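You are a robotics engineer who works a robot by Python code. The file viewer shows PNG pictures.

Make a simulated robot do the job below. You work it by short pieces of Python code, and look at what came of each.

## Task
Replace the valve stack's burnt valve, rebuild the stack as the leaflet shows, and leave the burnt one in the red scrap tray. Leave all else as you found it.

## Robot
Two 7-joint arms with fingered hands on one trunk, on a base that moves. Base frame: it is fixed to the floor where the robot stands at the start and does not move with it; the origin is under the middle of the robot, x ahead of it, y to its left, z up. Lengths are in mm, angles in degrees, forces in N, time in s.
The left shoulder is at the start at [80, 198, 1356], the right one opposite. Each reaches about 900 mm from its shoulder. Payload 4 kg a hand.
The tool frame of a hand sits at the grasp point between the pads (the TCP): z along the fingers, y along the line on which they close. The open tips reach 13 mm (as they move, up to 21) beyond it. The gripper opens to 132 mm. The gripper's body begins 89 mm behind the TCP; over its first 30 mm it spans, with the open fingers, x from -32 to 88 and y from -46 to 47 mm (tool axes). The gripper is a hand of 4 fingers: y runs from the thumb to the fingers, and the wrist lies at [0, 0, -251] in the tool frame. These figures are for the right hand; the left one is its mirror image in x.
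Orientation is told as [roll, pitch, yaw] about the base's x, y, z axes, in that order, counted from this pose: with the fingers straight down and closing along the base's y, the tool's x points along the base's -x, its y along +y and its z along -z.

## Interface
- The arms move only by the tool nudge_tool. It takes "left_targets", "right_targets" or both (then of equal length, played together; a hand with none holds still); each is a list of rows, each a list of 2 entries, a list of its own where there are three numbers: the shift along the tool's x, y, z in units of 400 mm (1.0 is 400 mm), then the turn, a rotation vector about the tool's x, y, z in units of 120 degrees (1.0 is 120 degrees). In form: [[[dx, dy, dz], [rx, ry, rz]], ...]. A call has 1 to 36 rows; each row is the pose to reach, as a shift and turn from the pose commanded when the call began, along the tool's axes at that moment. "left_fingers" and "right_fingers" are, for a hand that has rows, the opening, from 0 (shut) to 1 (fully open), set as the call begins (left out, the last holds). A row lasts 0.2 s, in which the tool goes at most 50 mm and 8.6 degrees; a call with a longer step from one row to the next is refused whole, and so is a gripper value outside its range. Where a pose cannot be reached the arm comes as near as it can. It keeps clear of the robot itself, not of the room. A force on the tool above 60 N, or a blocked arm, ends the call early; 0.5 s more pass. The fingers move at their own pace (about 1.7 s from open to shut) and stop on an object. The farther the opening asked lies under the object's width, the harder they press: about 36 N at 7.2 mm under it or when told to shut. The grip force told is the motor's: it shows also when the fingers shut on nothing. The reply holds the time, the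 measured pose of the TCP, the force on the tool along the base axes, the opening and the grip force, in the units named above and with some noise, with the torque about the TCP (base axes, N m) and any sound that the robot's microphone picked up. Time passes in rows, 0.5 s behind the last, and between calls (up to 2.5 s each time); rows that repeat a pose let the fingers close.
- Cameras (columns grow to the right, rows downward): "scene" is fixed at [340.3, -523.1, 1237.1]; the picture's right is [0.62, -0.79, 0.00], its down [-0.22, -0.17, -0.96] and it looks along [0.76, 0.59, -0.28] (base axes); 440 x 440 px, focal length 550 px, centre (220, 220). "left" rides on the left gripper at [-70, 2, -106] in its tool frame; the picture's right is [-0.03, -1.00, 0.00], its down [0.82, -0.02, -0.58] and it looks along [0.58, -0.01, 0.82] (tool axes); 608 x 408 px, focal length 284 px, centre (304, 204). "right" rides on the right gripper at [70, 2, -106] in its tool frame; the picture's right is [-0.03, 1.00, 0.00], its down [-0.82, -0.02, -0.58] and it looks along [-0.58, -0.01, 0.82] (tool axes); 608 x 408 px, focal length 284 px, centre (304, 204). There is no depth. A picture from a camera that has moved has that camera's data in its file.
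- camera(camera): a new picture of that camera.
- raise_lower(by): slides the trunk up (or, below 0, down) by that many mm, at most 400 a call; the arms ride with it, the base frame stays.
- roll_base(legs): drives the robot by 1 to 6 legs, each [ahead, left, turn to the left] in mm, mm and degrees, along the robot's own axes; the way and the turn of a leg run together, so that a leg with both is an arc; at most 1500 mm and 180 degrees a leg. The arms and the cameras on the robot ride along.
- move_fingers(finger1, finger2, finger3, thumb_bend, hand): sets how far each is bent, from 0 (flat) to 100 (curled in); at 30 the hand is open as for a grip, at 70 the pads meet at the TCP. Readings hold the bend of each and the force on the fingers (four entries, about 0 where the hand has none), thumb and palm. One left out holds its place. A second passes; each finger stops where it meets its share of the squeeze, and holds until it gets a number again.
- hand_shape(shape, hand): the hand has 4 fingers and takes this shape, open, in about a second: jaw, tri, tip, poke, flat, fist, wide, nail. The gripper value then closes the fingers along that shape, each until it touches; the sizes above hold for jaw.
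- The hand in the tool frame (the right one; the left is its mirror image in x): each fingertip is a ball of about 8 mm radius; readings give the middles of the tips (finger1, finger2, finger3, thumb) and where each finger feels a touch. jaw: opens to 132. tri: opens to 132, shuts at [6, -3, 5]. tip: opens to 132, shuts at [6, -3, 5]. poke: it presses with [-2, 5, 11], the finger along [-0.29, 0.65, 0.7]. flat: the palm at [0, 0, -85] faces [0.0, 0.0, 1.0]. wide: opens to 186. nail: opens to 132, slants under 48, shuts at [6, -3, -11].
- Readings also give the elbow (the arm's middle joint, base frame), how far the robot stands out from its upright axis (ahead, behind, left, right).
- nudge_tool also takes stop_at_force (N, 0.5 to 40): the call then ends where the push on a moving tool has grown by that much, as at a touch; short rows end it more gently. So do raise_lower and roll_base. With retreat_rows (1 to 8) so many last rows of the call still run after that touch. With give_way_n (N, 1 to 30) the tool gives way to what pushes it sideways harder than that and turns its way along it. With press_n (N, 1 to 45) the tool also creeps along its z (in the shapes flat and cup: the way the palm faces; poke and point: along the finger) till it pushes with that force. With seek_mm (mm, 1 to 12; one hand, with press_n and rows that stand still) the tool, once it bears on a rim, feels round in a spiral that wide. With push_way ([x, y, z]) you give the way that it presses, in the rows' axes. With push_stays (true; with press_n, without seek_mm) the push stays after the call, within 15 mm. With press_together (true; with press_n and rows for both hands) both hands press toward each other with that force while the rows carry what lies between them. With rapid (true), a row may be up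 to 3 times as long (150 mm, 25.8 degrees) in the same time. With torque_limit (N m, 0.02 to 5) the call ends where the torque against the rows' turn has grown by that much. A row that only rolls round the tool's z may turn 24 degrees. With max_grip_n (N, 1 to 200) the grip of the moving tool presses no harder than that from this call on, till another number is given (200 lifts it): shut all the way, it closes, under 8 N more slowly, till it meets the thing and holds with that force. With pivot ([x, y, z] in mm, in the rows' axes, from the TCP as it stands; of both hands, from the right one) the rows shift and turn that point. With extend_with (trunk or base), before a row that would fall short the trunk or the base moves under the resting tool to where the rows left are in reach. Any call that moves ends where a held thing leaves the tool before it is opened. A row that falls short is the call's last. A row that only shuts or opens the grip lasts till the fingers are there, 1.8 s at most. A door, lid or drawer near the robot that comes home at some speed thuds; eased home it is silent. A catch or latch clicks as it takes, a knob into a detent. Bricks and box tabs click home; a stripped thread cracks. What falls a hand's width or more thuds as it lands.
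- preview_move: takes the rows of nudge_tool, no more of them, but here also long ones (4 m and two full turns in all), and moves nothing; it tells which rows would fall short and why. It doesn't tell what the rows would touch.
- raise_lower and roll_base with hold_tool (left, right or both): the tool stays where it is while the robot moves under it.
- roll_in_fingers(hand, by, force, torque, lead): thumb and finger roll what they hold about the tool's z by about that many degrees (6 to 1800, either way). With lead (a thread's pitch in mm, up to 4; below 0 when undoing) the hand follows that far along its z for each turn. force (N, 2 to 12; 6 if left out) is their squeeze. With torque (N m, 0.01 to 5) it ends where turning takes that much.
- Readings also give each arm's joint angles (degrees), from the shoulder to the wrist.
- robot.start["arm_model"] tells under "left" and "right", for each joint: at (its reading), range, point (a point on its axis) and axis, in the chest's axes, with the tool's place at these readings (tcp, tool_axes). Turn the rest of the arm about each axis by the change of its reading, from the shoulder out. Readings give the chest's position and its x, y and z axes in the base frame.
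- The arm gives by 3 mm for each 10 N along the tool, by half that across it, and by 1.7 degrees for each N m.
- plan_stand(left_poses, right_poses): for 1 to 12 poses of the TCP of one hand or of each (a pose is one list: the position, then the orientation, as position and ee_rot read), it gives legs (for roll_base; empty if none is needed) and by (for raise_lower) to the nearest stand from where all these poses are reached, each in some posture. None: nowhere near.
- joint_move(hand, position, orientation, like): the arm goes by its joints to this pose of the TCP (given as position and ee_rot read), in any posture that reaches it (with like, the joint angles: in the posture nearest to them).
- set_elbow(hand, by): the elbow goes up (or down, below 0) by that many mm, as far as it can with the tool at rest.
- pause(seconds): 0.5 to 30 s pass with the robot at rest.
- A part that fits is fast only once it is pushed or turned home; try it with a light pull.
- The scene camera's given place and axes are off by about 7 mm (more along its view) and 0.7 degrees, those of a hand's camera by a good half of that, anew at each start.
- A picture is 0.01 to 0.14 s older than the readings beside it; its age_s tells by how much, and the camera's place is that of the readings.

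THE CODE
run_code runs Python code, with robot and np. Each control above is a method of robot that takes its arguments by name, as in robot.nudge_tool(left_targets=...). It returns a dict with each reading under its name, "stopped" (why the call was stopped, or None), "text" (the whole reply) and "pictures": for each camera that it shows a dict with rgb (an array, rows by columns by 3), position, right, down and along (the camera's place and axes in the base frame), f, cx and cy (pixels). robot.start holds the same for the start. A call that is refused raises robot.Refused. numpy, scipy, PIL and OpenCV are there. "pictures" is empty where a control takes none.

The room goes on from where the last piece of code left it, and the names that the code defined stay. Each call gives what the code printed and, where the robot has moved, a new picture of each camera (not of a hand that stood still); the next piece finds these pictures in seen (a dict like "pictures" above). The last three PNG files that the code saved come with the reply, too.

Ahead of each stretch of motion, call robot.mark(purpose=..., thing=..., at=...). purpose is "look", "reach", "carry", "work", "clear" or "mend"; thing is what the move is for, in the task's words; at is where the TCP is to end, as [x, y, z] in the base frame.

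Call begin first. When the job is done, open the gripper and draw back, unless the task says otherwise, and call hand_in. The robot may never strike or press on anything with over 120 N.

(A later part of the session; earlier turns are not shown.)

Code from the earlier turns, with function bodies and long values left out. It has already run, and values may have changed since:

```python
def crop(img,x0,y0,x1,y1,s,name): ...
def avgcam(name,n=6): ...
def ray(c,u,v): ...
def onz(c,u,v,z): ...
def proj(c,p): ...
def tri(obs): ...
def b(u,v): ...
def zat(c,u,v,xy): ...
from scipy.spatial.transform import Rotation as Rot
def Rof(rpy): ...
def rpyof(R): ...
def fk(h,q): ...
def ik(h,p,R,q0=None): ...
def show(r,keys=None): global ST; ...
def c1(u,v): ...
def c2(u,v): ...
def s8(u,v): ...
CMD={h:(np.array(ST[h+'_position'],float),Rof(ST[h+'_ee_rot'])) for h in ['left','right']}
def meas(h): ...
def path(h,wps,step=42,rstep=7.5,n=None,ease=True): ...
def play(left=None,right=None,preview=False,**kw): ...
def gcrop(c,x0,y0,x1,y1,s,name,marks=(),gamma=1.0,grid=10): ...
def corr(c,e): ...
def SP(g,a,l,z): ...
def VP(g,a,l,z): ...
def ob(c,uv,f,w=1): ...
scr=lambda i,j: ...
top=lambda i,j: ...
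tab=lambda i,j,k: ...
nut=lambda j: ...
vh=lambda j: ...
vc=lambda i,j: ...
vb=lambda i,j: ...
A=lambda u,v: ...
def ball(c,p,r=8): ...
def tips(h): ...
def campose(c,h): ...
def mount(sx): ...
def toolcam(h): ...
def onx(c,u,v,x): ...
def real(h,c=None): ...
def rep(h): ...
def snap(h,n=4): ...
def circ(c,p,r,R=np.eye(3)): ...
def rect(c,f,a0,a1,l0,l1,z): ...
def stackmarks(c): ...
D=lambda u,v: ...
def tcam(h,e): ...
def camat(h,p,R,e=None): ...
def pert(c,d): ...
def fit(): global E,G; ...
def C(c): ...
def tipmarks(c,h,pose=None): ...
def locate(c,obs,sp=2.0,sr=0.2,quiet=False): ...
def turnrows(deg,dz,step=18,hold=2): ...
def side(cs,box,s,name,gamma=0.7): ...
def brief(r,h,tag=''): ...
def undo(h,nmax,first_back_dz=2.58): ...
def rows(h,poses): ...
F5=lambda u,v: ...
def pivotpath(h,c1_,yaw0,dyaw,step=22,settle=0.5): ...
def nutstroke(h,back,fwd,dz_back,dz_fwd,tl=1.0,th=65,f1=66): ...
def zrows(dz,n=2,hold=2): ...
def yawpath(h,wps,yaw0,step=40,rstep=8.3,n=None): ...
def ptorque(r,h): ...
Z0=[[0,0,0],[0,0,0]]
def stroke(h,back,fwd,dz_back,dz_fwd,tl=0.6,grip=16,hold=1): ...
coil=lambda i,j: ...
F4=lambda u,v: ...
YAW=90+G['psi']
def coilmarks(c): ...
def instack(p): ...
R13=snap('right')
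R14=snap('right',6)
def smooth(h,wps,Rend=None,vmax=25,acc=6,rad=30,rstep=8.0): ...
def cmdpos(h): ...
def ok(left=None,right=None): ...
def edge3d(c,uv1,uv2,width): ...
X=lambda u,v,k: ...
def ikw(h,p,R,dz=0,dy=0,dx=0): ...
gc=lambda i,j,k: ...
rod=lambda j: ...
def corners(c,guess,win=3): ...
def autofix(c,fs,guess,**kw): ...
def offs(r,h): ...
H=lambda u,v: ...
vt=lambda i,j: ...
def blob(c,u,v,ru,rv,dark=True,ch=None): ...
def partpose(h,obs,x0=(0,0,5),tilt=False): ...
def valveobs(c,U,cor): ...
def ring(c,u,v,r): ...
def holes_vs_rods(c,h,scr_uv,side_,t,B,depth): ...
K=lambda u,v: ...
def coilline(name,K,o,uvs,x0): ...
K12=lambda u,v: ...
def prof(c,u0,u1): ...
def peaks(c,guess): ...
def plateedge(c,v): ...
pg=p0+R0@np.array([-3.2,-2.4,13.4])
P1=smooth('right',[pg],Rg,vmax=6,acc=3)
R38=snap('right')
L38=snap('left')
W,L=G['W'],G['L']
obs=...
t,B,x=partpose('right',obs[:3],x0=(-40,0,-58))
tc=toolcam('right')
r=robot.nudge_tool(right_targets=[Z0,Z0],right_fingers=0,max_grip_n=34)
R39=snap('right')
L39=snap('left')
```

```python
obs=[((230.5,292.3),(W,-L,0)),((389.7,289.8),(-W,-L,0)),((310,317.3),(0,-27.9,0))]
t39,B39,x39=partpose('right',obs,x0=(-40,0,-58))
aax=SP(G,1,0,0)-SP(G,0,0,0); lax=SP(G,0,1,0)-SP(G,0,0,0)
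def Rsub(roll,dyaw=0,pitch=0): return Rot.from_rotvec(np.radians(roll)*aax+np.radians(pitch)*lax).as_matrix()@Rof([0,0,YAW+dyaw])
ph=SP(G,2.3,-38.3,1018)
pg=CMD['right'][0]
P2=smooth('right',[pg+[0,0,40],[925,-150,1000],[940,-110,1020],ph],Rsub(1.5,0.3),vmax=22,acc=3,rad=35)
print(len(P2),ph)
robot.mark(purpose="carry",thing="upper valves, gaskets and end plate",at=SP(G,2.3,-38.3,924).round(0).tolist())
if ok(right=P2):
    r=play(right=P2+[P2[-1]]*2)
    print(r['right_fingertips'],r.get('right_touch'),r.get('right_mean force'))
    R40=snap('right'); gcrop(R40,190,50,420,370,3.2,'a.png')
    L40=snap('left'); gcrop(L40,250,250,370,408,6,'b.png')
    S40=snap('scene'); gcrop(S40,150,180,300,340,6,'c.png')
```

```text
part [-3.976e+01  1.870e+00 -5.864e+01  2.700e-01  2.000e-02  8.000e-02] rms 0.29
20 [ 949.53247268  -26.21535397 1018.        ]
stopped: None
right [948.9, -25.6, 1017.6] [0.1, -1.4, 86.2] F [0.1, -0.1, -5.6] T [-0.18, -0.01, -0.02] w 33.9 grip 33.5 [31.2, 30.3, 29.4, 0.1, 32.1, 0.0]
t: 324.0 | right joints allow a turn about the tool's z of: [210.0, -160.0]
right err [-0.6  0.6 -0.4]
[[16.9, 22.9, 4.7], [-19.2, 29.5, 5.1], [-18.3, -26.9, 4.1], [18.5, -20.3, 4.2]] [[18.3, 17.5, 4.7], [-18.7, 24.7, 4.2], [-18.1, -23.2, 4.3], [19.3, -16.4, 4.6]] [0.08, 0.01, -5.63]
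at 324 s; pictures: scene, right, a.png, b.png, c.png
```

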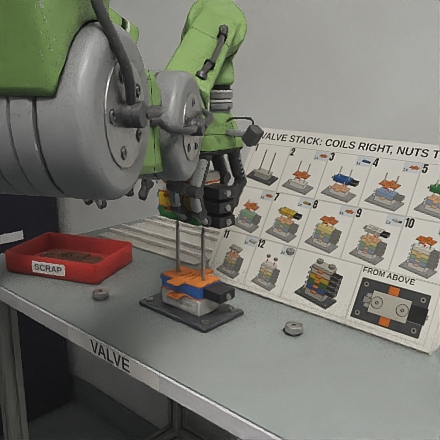

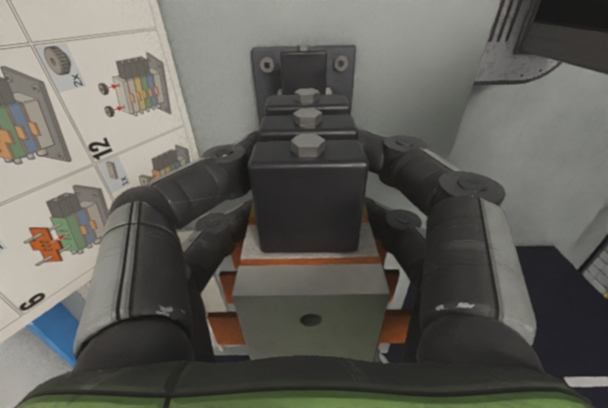

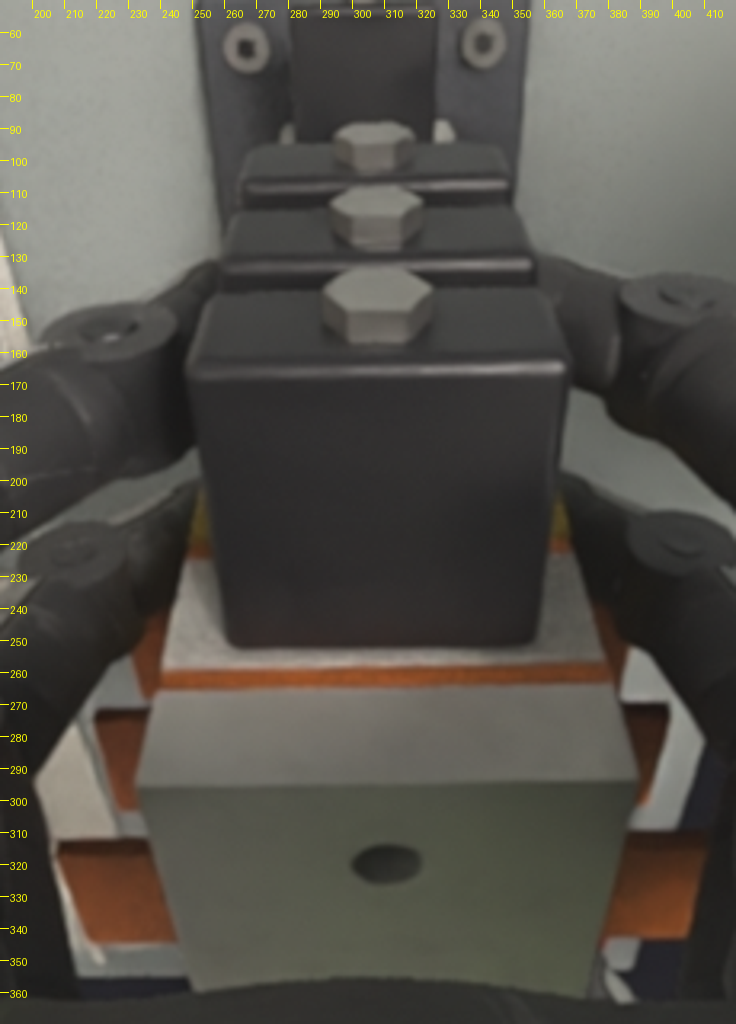

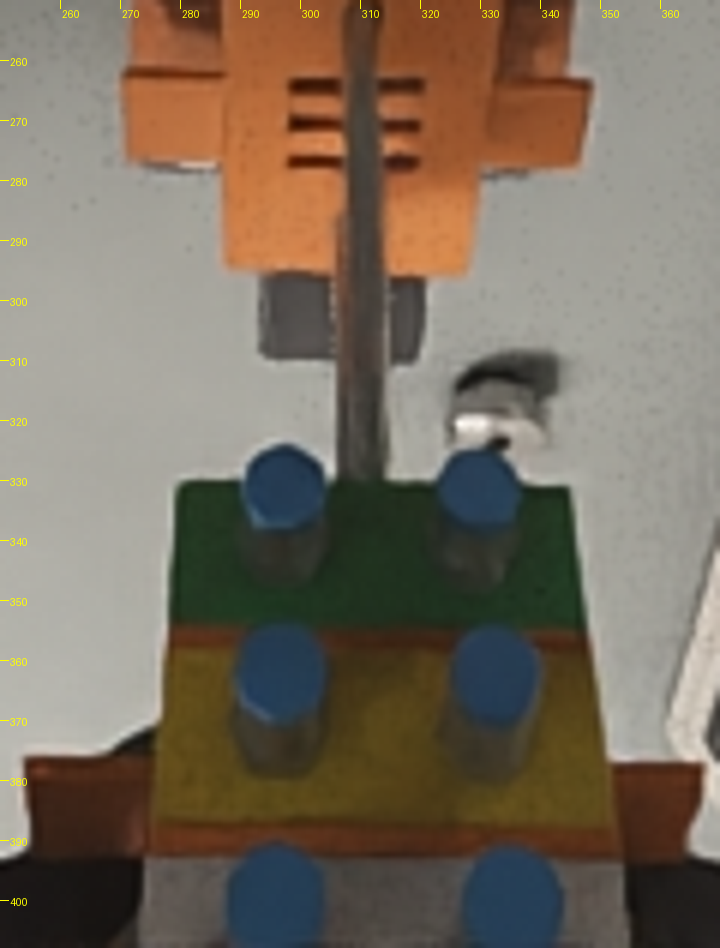

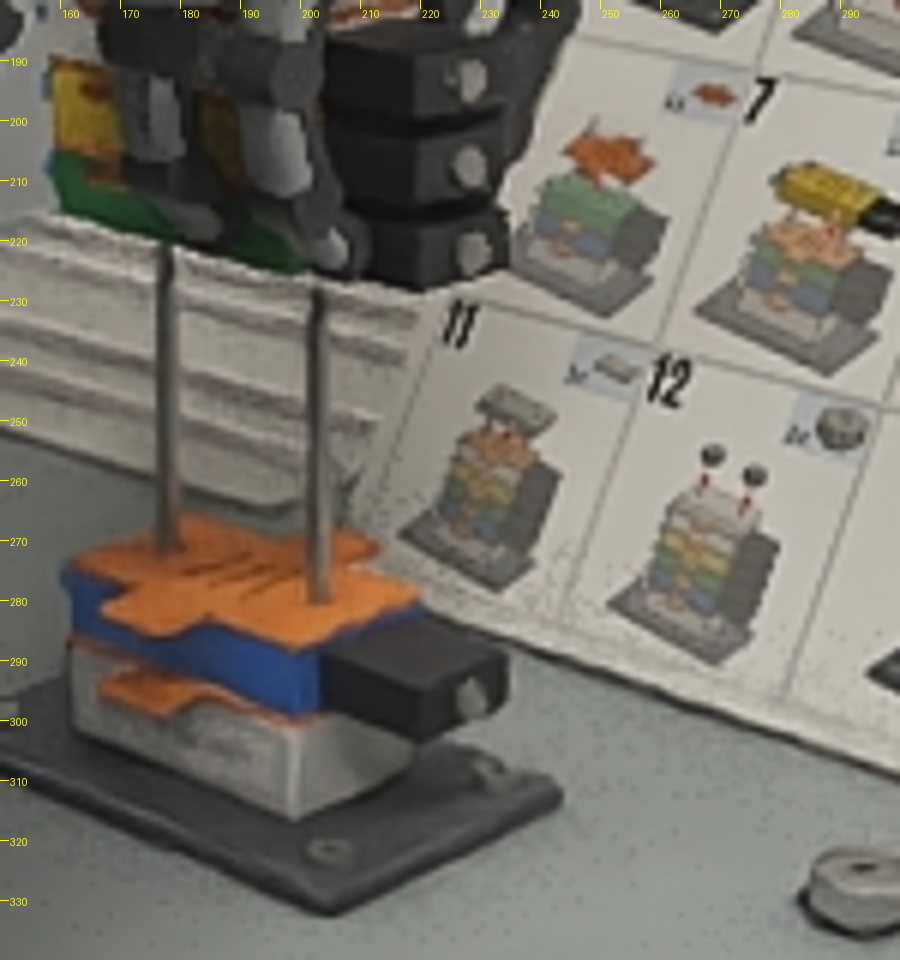

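```python
import cv2
def track(c0,c1,uv,w=9,s=8):
    g0=cv2.cvtColor(c0['rgb'],cv2.COLOR_RGB2GRAY).astype(np.float32); g1=cv2.cvtColor(c1['rgb'],cv2.COLOR_RGB2GRAY).astype(np.float32)
    k=6
    T=cv2.resize(cv2.getRectSubPix(g0,(2*w+1,2*w+1),(uv[0]-.5,uv[1]-.5)),None,fx=k,fy=k,interpolation=cv2.INTER_CUBIC)
    I=cv2.resize(cv2.getRectSubPix(g1,(2*(w+s)+1,2*(w+s)+1),(uv[0]-.5,uv[1]-.5)),None,fx=k,fy=k,interpolation=cv2.INTER_CUBIC)
    m=cv2.matchTemplate(I,T,cv2.TM_CCOEFF_NORMED); _,v,_,loc=cv2.minMaxLoc(m)
    return np.array(uv)+np.array(loc)/k-s,v
tc=toolcam('right')
def backp(uv,t,B,axis,val):
    d=tc['along']+tc['right']*(uv[0]-tc['cx'])/tc['f']+tc['down']*(uv[1]-tc['cy'])/tc['f']
    o=B.T@(tc['position']-t); d=B.T@d
    s=(val-o[axis])/d[axis]; return o+s*d
F39=[((310,317.3),2,0,12),((306.7,140),2,-24,12),((306.7,115),2,-45,9),((306.3,96),2,-66,8),((230.5,292.3),2,0,5),((389.7,289.8),2,0,5),((263,248),2,-15.5,5),((355,247),2,-15.5,5)]
Q39=[backp(uv,t39,B39,ax,v) for uv,ax,v,w in F39]
def inhand(c,sel=range(8)):
    obs=[]
    for i in sel:
        uv,v=track(R39,c,F39[i][0],F39[i][3]); print(np.round(Q39[i],1),(uv-F39[i][0]).round(2),round(v,2))
        if v>0.7: obs.append((uv,Q39[i]))
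    return partpose('right',obs,x0=(-40,0,-58),tilt=True)
t40,B40,x40=inhand(R40)
gcrop(R40,245,40,365,110,8,'a.png')
gcrop(S40,165,205,215,245,18,'c.png')
```

```text
[  0.1 -28.2   0. ] [0.83 2.67] 0.99
[ -0.  -79.1 -24. ] [0.83 5.17] 0.88
[ -0.2 -79.6 -45. ] [0.33 2.17] 0.88
[ -0.1 -80.5 -66. ] [0.33 1.67] 0.79
[ 23.7 -41.6   0. ] [1.83 3.17] 0.99
[-23.7 -41.7   0. ] [-2.  3.] 0.89
[ 15.5 -44.6 -15.5] [1.   2.33] 0.99
[-15.5 -44.3 -15.5] [0.33 2.67] 0.99
part [-41.55   1.98 -57.52   0.33   0.1    1.29] rms 0.51
at 324 s; pictures: a.png, c.png
```

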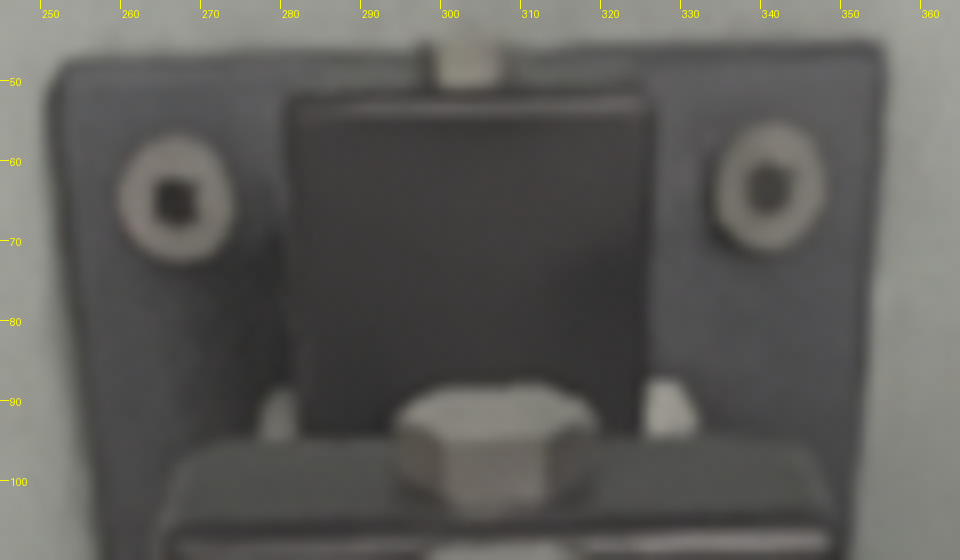

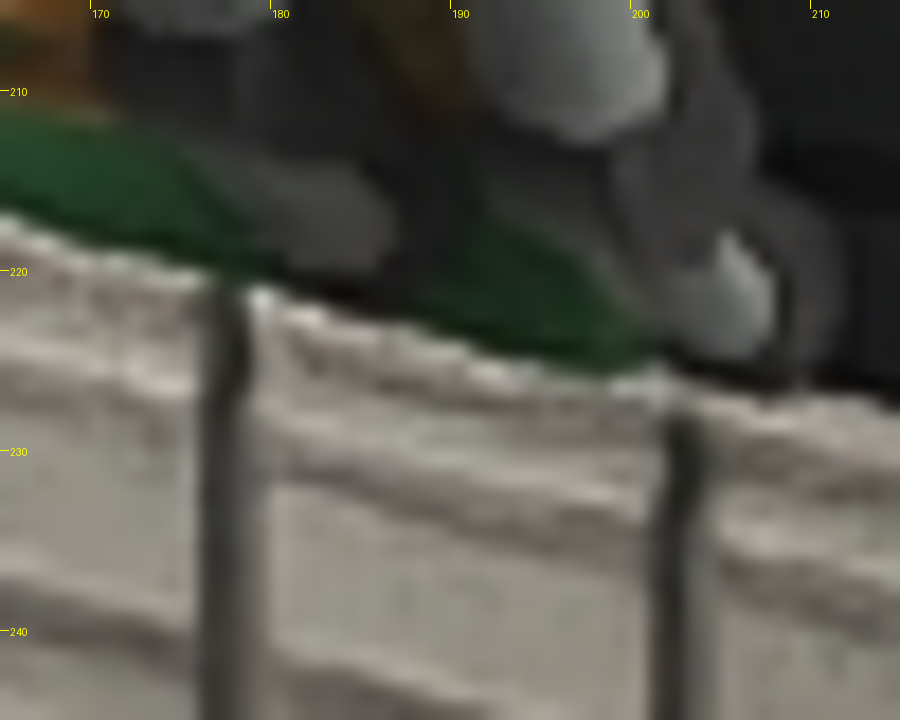

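```python
R40['d']=np.zeros(6)
def holes2(c,scr_uv,t,B,off=(-0.4,-1.5),depth=75.8):
    c['d']=np.zeros(6)
    o=[(uv,SP(G,i*G['sa'],-G['sl'],G['zs'])) for uv,i in zip(scr_uv,(1,-1))]
    p,R=locate(c,o,sp=4,sr=0.08)
    for nm,dd,oo in (('green',depth,off),('plate',0,(0,0))):
        out=[instack(p+R@(t+B@np.array([oo[0],27.9*j+oo[1],-dd])))-[0,27.9*j,0] for j in (1,-1)]
        print('  ',nm,'holes minus rods: left',out[0].round(2),'right',out[1].round(2))
    return p,R
p40,Rr40=holes2(R40,[(267,65.2),(341.2,63.6)],t40,B40)
gcrop(R14,190,50,420,370,3.2,'a.png')
gcrop(R13,190,50,420,370,3.2,'b.png')
```

```text
locate right [ 948.1  -25.6 1017.8] [ 0.12 -1.54 86.15] d [-0.37 -1.4   0.64 -0.   -0.    0.01] res [-0.   0.2  0.  -0.2]
   green holes minus rods: left [-1.76000e+00  9.90000e-01  1.00071e+03] right [-1.70000e+00  9.90000e-01  1.00046e+03]
   plate holes minus rods: left [  -1.32    2.15 1076.51] right [  -1.27    2.15 1076.26]
at 324 s; pictures: a.png, b.png
```

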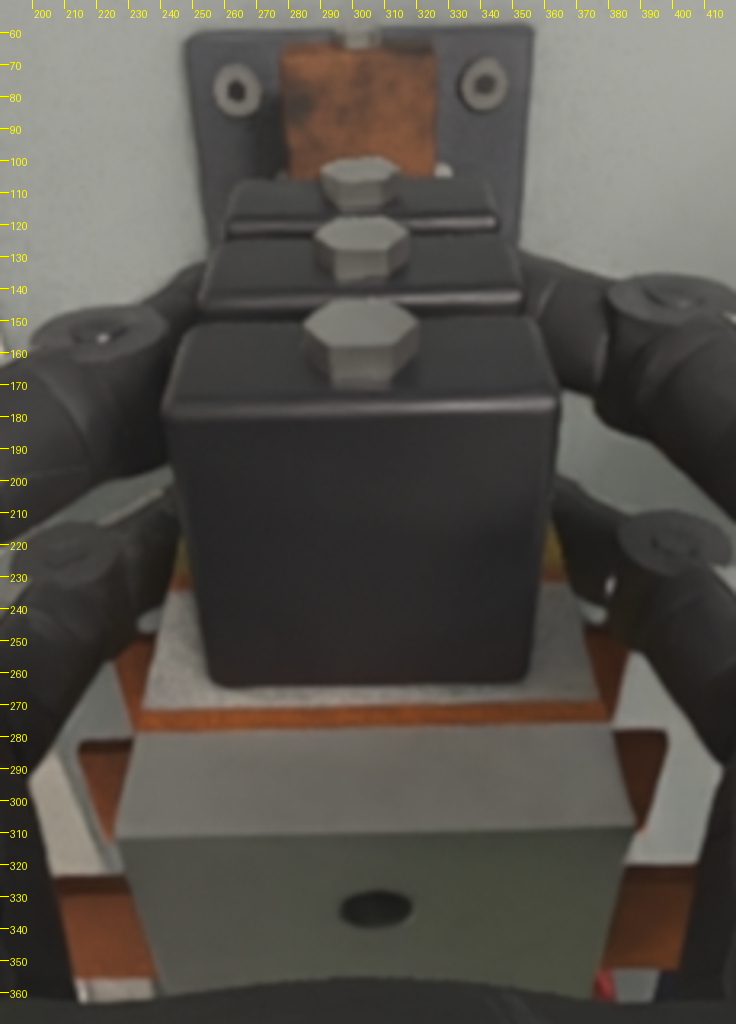

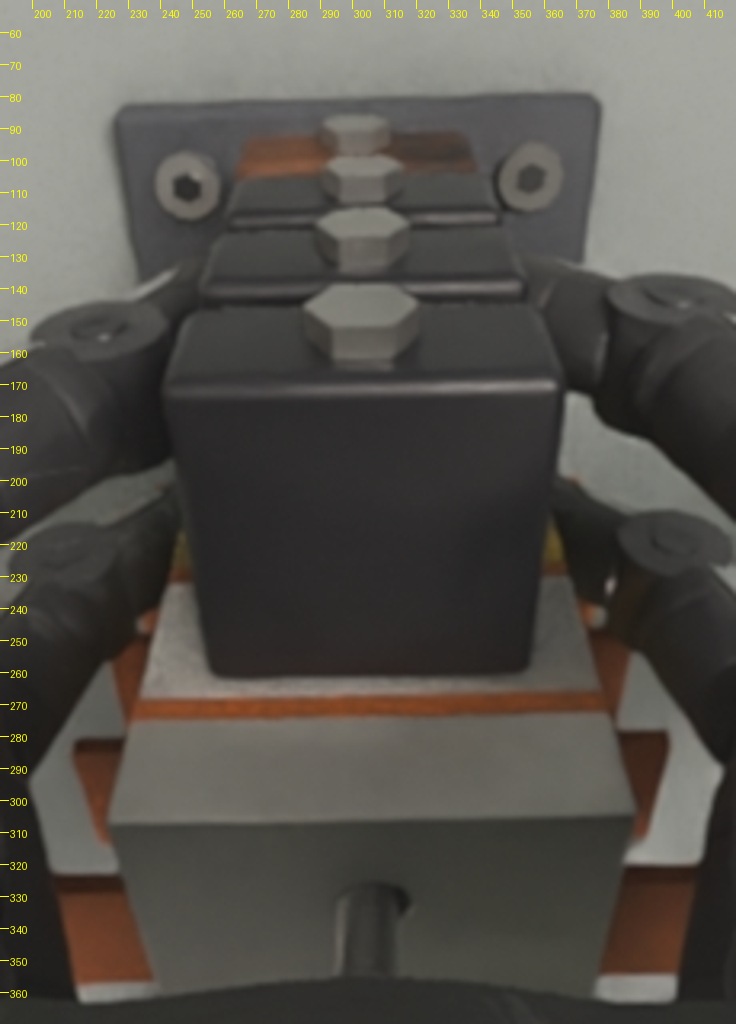

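```python
np.set_printoptions(suppress=True)
def inhand2(c,s=22,sel=range(8)):
    obs=[]
    for i in sel:
        uv,v=track(R39,c,F39[i][0],F39[i][3],s=s); print(np.round(Q39[i],1),uv.round(1),round(v,2))
        obs.append((uv,Q39[i]))
    return obs
o14=[((307.3,334),Q39[0]),((225.8,312),Q39[4]),((387.7,308),Q39[5])]
for i,g in ((1,(303,156)),(2,(303,127)),(3,(302.3,107))):
    # template search near the guess
    g0=cv2.cvtColor(R39['rgb'],cv2.COLOR_RGB2GRAY).astype(np.float32); g1=cv2.cvtColor(R14['rgb'],cv2.COLOR_RGB2GRAY).astype(np.float32)
    w=F39[i][3]; s=4;k=6; uv=F39[i][0]
    T=cv2.resize(cv2.getRectSubPix(g0,(2*w+1,2*w+1),(uv[0]-.5,uv[1]-.5)),None,fx=k,fy=k,interpolation=cv2.INTER_CUBIC)
    I=cv2.resize(cv2.getRectSubPix(g1,(2*(w+s)+1,2*(w+s)+1),(g[0]-.5,g[1]-.5)),None,fx=k,fy=k,interpolation=cv2.INTER_CUBIC)
    m=cv2.matchTemplate(I,T,cv2.TM_CCOEFF_NORMED); _,v,_,loc=cv2.minMaxLoc(m); q=np.array(g)+np.array(loc)/k-s; print(q,v)
    o14.append((q,Q39[i]))
t14,B14,x14=partpose('right',o14,x0=(-42,0,-62),tilt=True)
holes2(R14,[(264,78),(341.2,76.2)],t14,B14)
# left camera: green against the left rod
gcrop(L40,270,290,355,365,11,'b.png',gamma=0.6)
```

```text
[302.         155.16666667] 0.8205784559249878
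[301.33333333 126.83333333] 0.8279125690460205
[301.8 108.5] 0.7459079027175903
part [-42.58   1.   -63.2    0.01   0.68  -0.36] rms 0.67
locate right [ 946.1  -28.6 1000.5] [-0.06 -0.22 85.95] d [-0.31 -0.1   1.3  -0.   -0.    0.01] res [-0.1  0.2  0.1 -0.2]
   green holes minus rods: left [ -1.69   0.67 988.3 ] right [ -1.52   0.67 987.73]
   plate holes minus rods: left [  -2.27    1.4  1064.11] right [  -2.09    1.4  1063.54]
at 324 s; pictures: b.png
```

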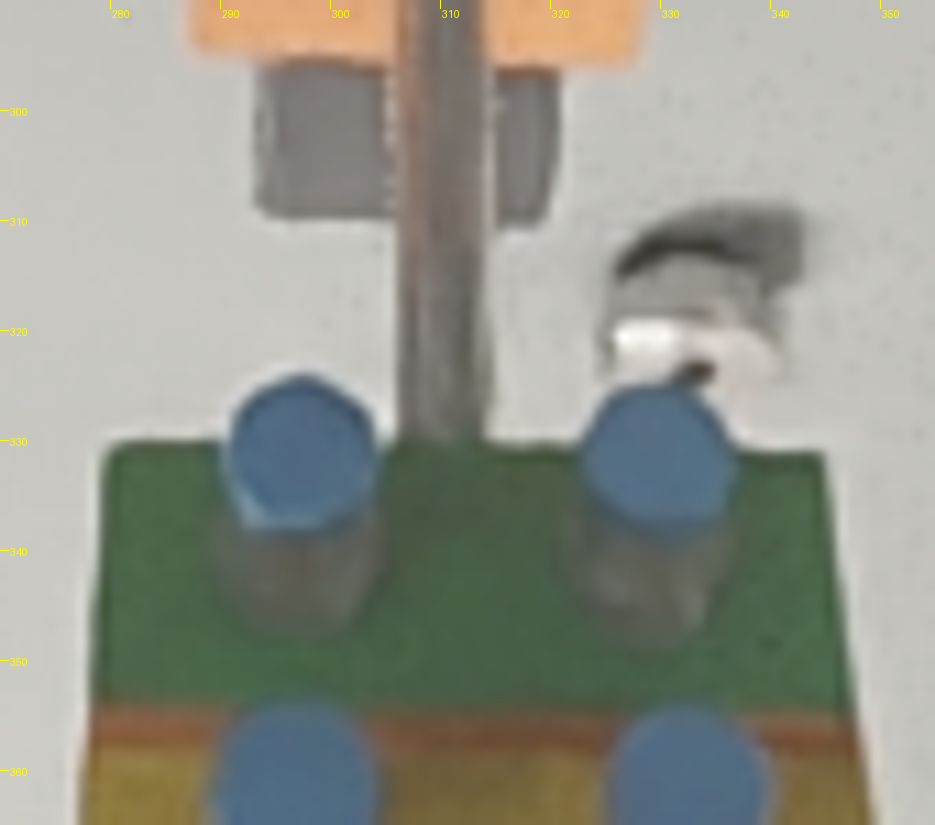

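```python
gcrop(L40,260,175,365,250,9,'a.png')
L40['d']=np.zeros(6)
cl=C(L40)
for nm,P_ in (('scrL',SP(G,-32,62,G['zs'])),('scrR',SP(G,32,62,G['zs'])),('rod975',SP(G,0,27.9,975)),('rod940',SP(G,0,27.9,940)),('g-',SP(G,-W,L,1000.6)),('g+',SP(G,W,L,1000.6))): print(nm,proj(cl,P_).round(1))
```

```text
scrL [279.7 197.7]
scrR [338.2 199. ]
rod975 [309.6 308.7]
rod940 [309.  275.9]
g- [278.6 327.4]
g+ [343.2 328.4]
at 324 s; pictures: a.png
```

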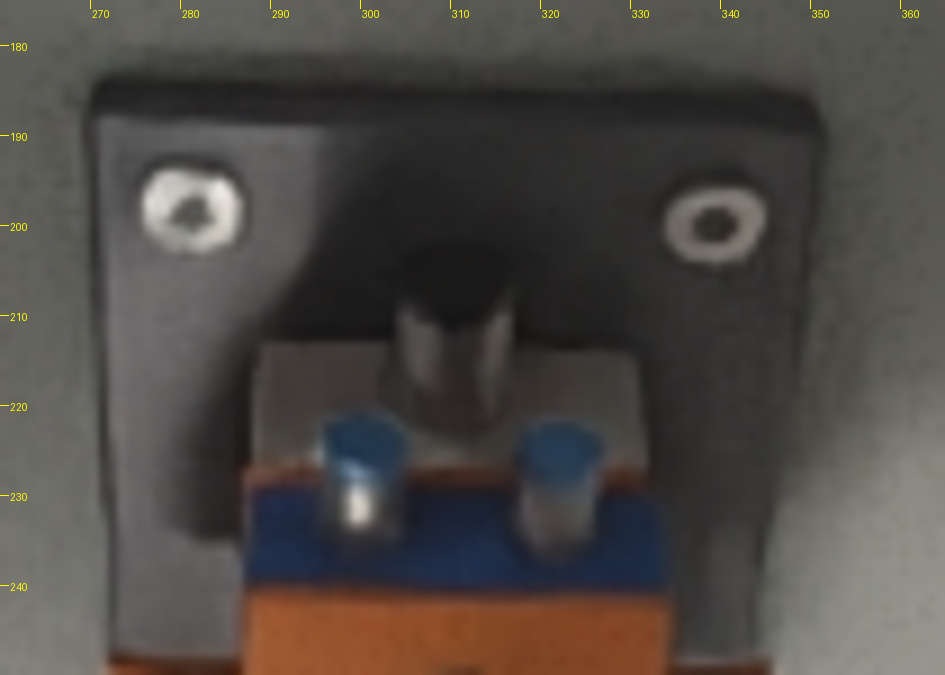

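```python
S40['d']=np.zeros(6)
try:
    cs=C(S40)
except Exception as e:
    print(e); cs=S40
for nm,P_ in (('hexblue',SP(G,0,-80,895.3)),('hexgreen',SP(G,0,-80,1010.3)),('hexy',SP(G,0,-80,1031.4)),('hexw',SP(G,0,-80,1052.5)),('bl',SP(G,-W,L,900)),('gl',SP(G,-W,L,1005)),('yl',SP(G,-W,L,1030)),('rodL',SP(G,0,27.9,985)),('rodR',SP(G,0,-27.9,985)),('rodLb',SP(G,0,27.9,915)),('rodRb',SP(G,0,-27.9,915))): print(nm,proj(cs,P_).round(2))
gcrop(S40,215,180,245,310,8,'a.png')
gcrop(S40,150,180,185,310,8,'b.png')
g=S40['rgb'].astype(float).mean(2)
for (u,v) in [(228.5,296),(229,224.5),(228.3,207.8),(228.3,192.8)]:
    x0,y0=int(u)-4,int(v)-5; a=g[y0:y0+11,x0:x0+9]; w=np.clip(a-(a.min()+0.45*(a.max()-a.min())),0,None)
    print((w.sum(0)@(np.arange(9)+x0+.5))/w.sum(),(w.sum(1)@(np.arange(11)+y0+.5))/w.sum())
```

```text
hexblue [228.73 297.22]
hexgreen [229.67 223.02]
hexy [229.85 208.76]
hexw [230.04 194.28]
bl [161.39 277.8 ]
gl [159.91 214.36]
yl [159.54 198.62]
rodL [177.38 225.35]
rodR [203.23 232.55]
rodLb [177.98 267.21]
rodRb [203.27 276.01]
229.8090675684138 299.34801803494264
230.2322644392042 227.2753329569232
228.61426246658144 207.87748459839588
228.8467875984679 193.4843896798439
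at 324 s; pictures: a.png, b.png
```

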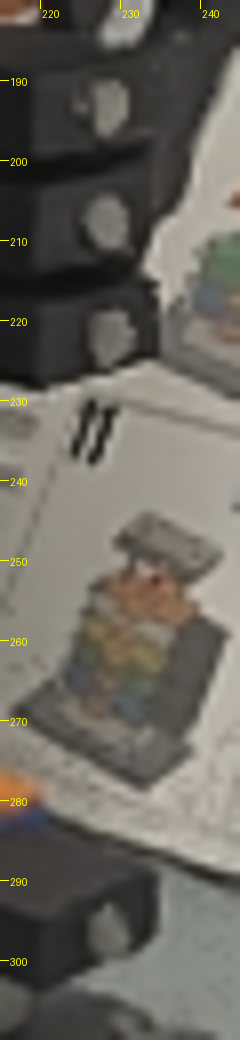

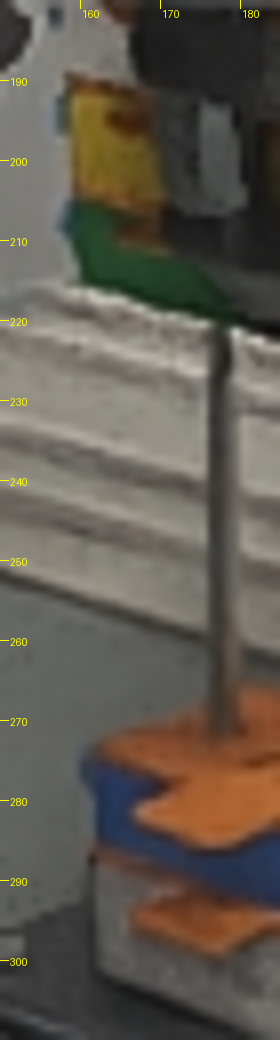

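```python
Rc=CMD['right'][1]
pc=SP(G,2.3+0.6,-38.3-1.2,0)
P=[(pc+[0,0,z],Rc) for z in (1015,1012,1010,1008.5,1007,1005,1003,1000,997,997,997)]
r=play(right=P,stop_at_force=2.5)
print(r.get('right_mean force'))
R41=snap('right'); gcrop(R41,190,50,420,370,3.2,'a.png')
L41=snap('left'); gcrop(L41,250,250,370,408,6,'b.png')
S41=snap('scene'); gcrop(S41,150,180,300,340,6,'c.png')
```

```text
stopped: stopped in row 8 (right hand): the force on the tool changed by as much as was asked; the commanded pose now lies on the row's line, as far along as the tool got
right [948.8, -27.0, 1006.6] [0.3, -1.5, 86.1] F [0.6, 0.9, -4.9] T [-0.15, 0.01, -0.01] w 33.9 grip 34.3 [31.2, 30.3, 29.5, 0.0, 32.3, 0.1]
t: 326.0 | right joints allow a turn about the tool's z of: [210.0, -160.0] | stopped in row 8 (right hand): the force on the tool changed by as much as was asked; the commanded pose now lies on the row's line, as far along as the tool got
None
at 326 s; pictures: scene, right, a.png, b.png, c.png
```

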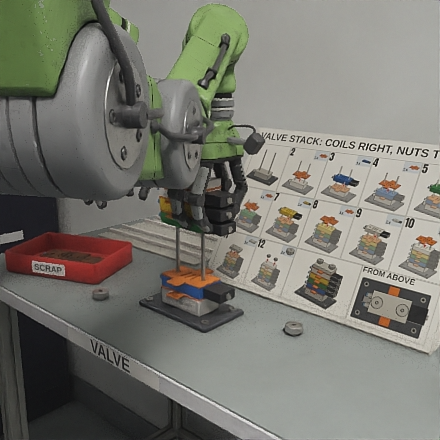

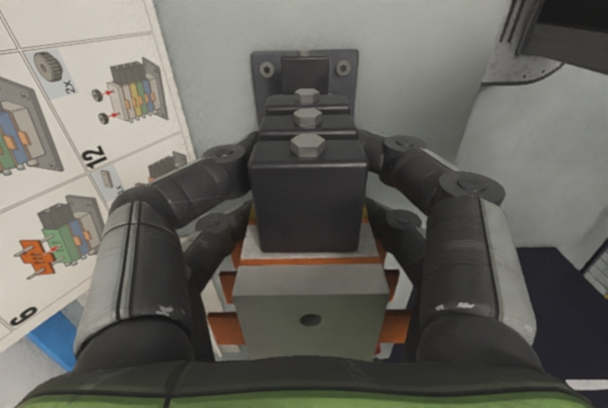

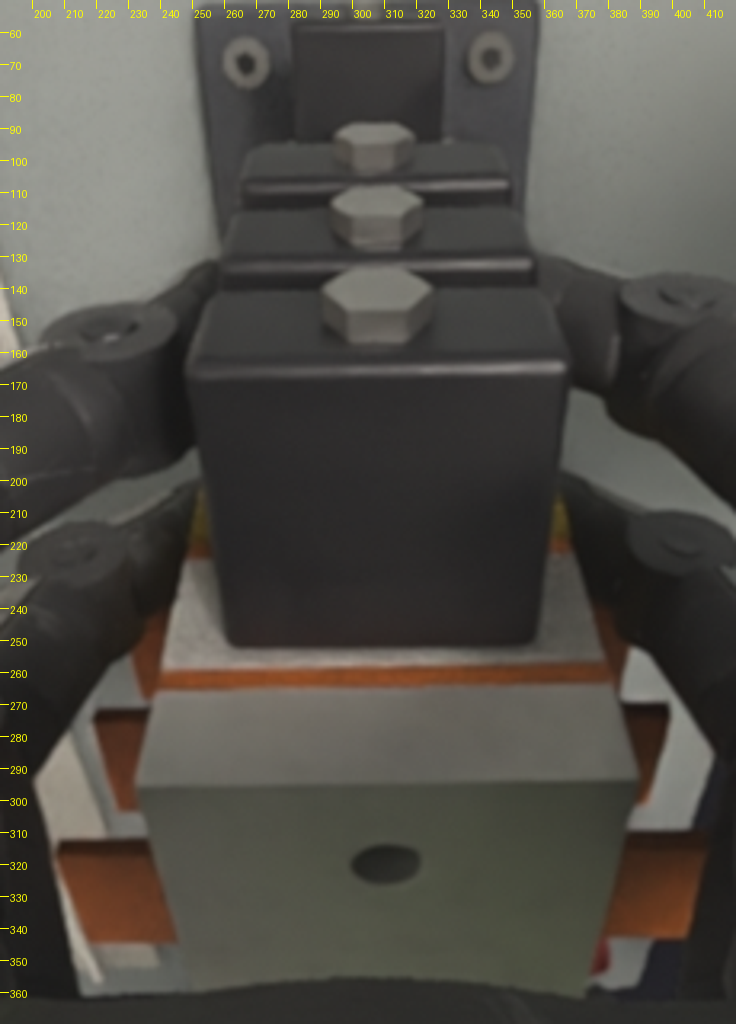

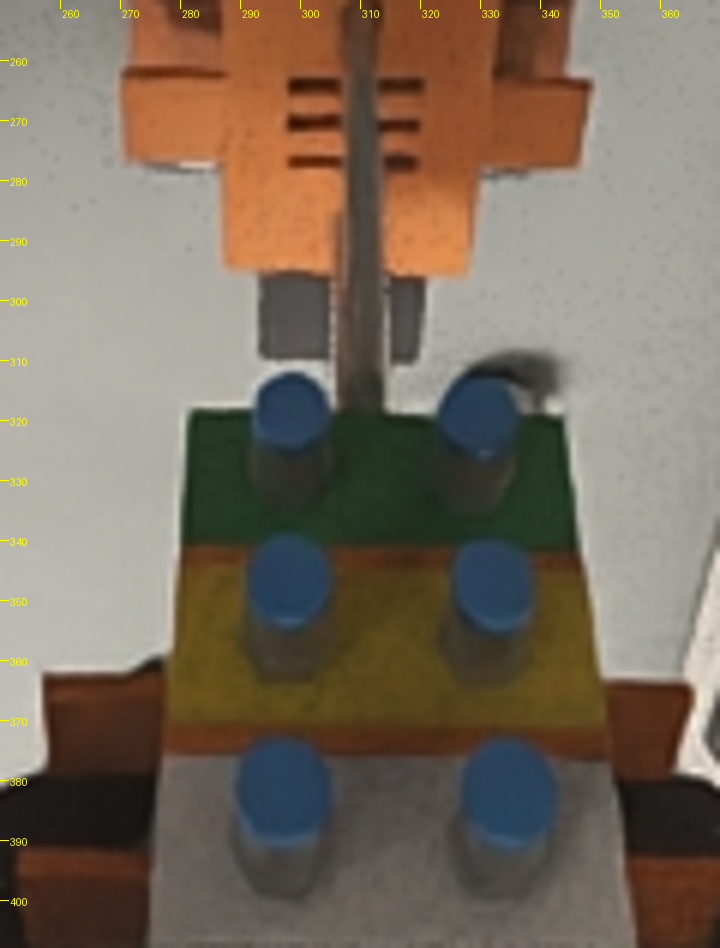

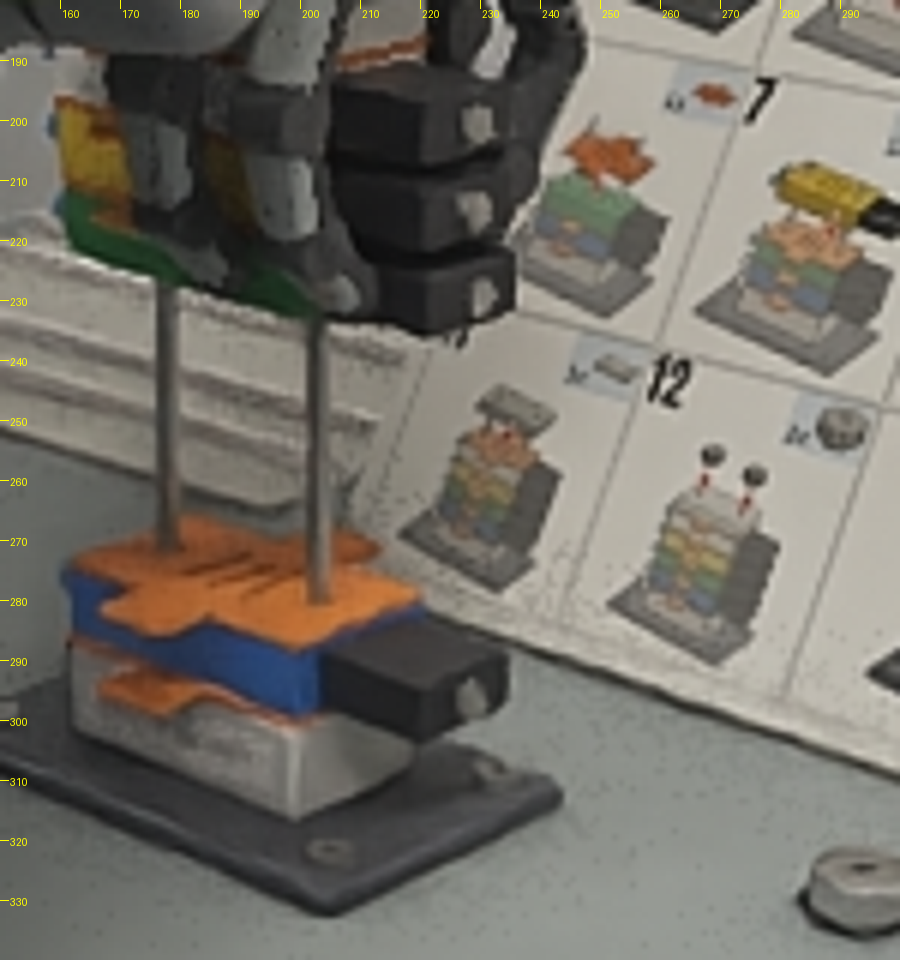

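```python
t41,B41,x41=inhand(R41,sel=[0,1,2,3,4,6,7])
def scrpx(c,guess):
    g=c['rgb'].astype(float).mean(2); out=[]
    for u,v in guess:
        for it in range(3):
            x0,y0=int(round(u))-4,int(round(v))-4; a=g[y0:y0+8,x0:x0+8]; w=np.clip((a.min()+0.5*(a.max()-a.min()))-a,0,None)
            u,v=(w.sum(0)@(np.arange(8)+x0+.5))/w.sum(),(w.sum(1)@(np.arange(8)+y0+.5))/w.sum()
        out.append((u,v))
    print(np.round(out,2)); return out
s40=scrpx(R40,[(267,65.2),(341.2,63.6)])
s41=scrpx(R41,[(267,69.3),(343.3,67.8)])
holes2(R41,s41,t41,B41)
r=robot.pause(seconds=1.0); show(r,['right']); print(r.get('right_mean force'))
print(cmdpos('right')[0])
```

```text
[  0.1 -28.2   0. ] [0.5  2.67] 0.99
[ -0.  -79.1 -24. ] [0.83 5.  ] 0.89
[ -0.2 -79.6 -45. ] [0.17 2.  ] 0.88
[ -0.1 -80.5 -66. ] [0.17 1.67] 0.78
[ 23.7 -41.6   0. ] [1.67 3.17] 0.99
[ 15.5 -44.6 -15.5] [0.83 2.  ] 0.99
[-15.5 -44.3 -15.5] [0.33 2.5 ] 0.99
part [-41.23   2.   -57.96   0.37   0.22   1.03] rms 0.39
[[266.93  65.42]
 [341.02  63.69]]
[[266.93  70.12]
 [343.4   68.27]]
locate right [ 948.8  -27.5 1007.6] [ 0.11 -1.59 86.15] d [-0.01 -0.98  0.48 -0.   -0.    0.  ] res [-0.   0.1  0.  -0.1]
   green holes minus rods: left [ -0.81  -0.83 991.1 ] right [ -0.78  -0.83 990.56]
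   plate holes minus rods: left [  -0.53   -0.08 1066.91] right [  -0.5    -0.07 1066.37]
stopped: None
right [948.8, -26.9, 1006.5] [0.3, -1.5, 86.1] F [0.0, 0.8, -4.4] T [-0.19, -0.01, 0.01] w 33.9 grip 33.9 [31.3, 30.5, 29.5, 0.0, 32.1, 0.0]
t: 327.0
[-0.06, 0.42, -5.13]
[ 949.02686963  -28.7316319  1006.50284007]
at 327 s; pictures: scene
```

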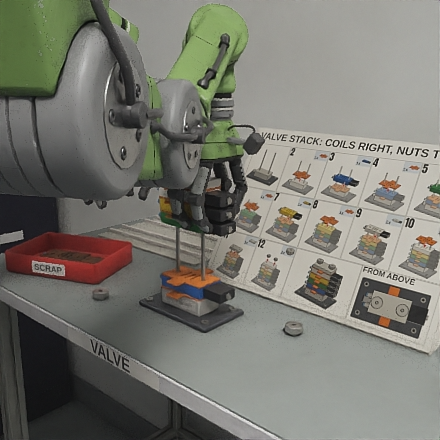

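```python
CMD['right']=(np.array([*pc[:2],1006.5]),Rc)
pc=pc+0.8*lax
P=[(pc+[0,0,z],Rc) for z in (1006.5,1005.5,1004,1002,999,996,993,993,993)]
r=play(right=P,stop_at_force=3)
print(r.get('right_mean force'))
R42=snap('right'); gcrop(R42,190,50,420,370,3.2,'a.png')
L42=snap('left'); gcrop(L42,250,250,370,408,6,'b.png')
```

```text
stopped: None
right [949.4, -28.4, 992.3] [0.3, -1.5, 86.1] F [0.2, 1.8, -6.8] T [-0.2, 0.0, 0.02] w 33.9 grip 33.9 [31.0, 30.4, 29.9, 0.0, 31.7, 0.0]
t: 329.0 | right joints allow a turn about the tool's z of: [210.0, -160.0]
right err [-0.7 -1.7 -0.7]
[-0.32, 1.32, -5.91]
at 329 s; pictures: scene, right, a.png, b.png
```

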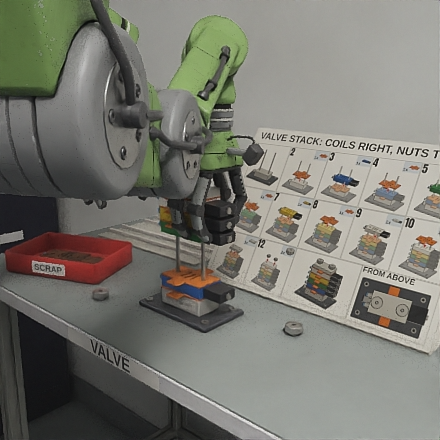

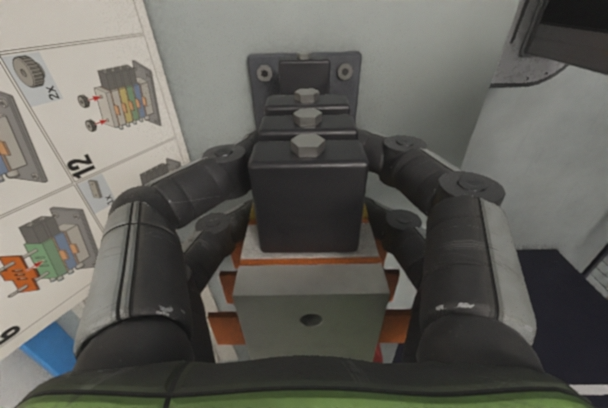

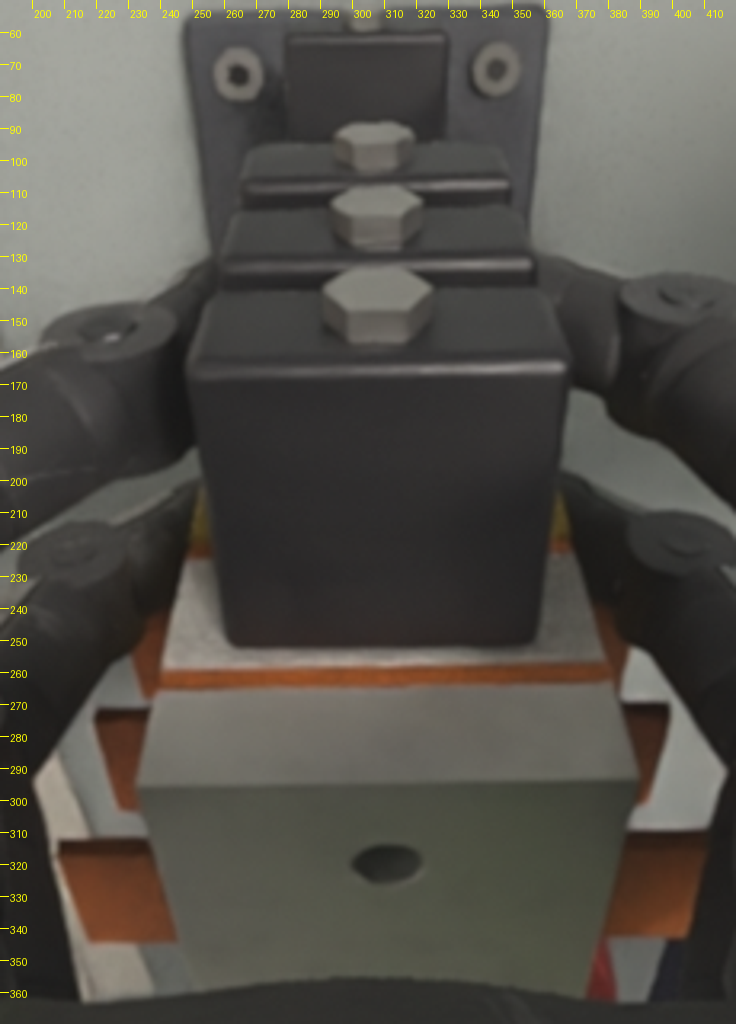

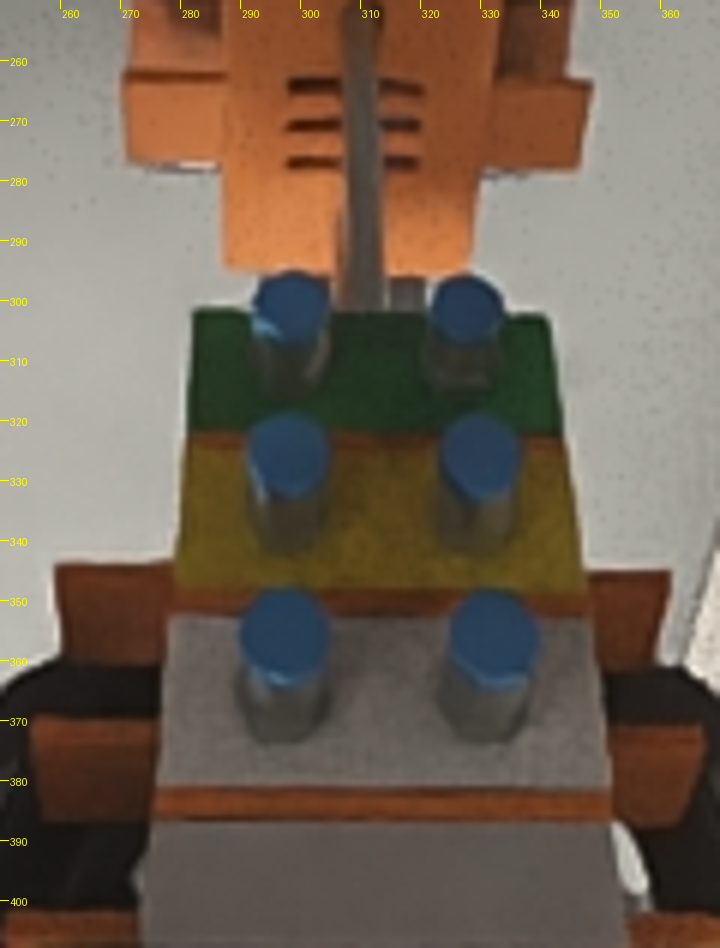

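```python
pc=pc+0.2*lax
zs=[991,988.5,986.5,984]+list(np.arange(980,968,-4))+[968,966,964]+list(np.arange(960,947,-4))+[945.5,943.5,941,938,938,938]
P=[(pc+[0,0,z],Rc) for z in zs]
r=play(right=P,stop_at_force=2.5)
print(r.get('right_mean force'))
R43=snap('right'); gcrop(R43,190,50,420,370,3.2,'a.png')
L43=snap('left'); gcrop(L43,250,220,370,408,5.5,'b.png')
```

```text
stopped: stopped in row 8 (right hand): the force on the tool changed by as much as was asked; the commanded pose now lies on the row's line, as far along as the tool got
right [948.4, -27.5, 976.2] [0.1, -1.5, 86.1] F [-0.1, 1.0, -5.0] T [-0.17, 0.0, -0.01] w 33.9 grip 33.9 [31.1, 30.4, 29.9, 0.0, 31.7, 0.1]
t: 331.1 | right joints allow a turn about the tool's z of: [210.0, -160.0] | stopped in row 8 (right hand): the force on the tool changed by as much as was asked; the commanded pose now lies on the row's line, as far along as the tool got
None
at 331 s; pictures: scene, right, a.png, b.png
```

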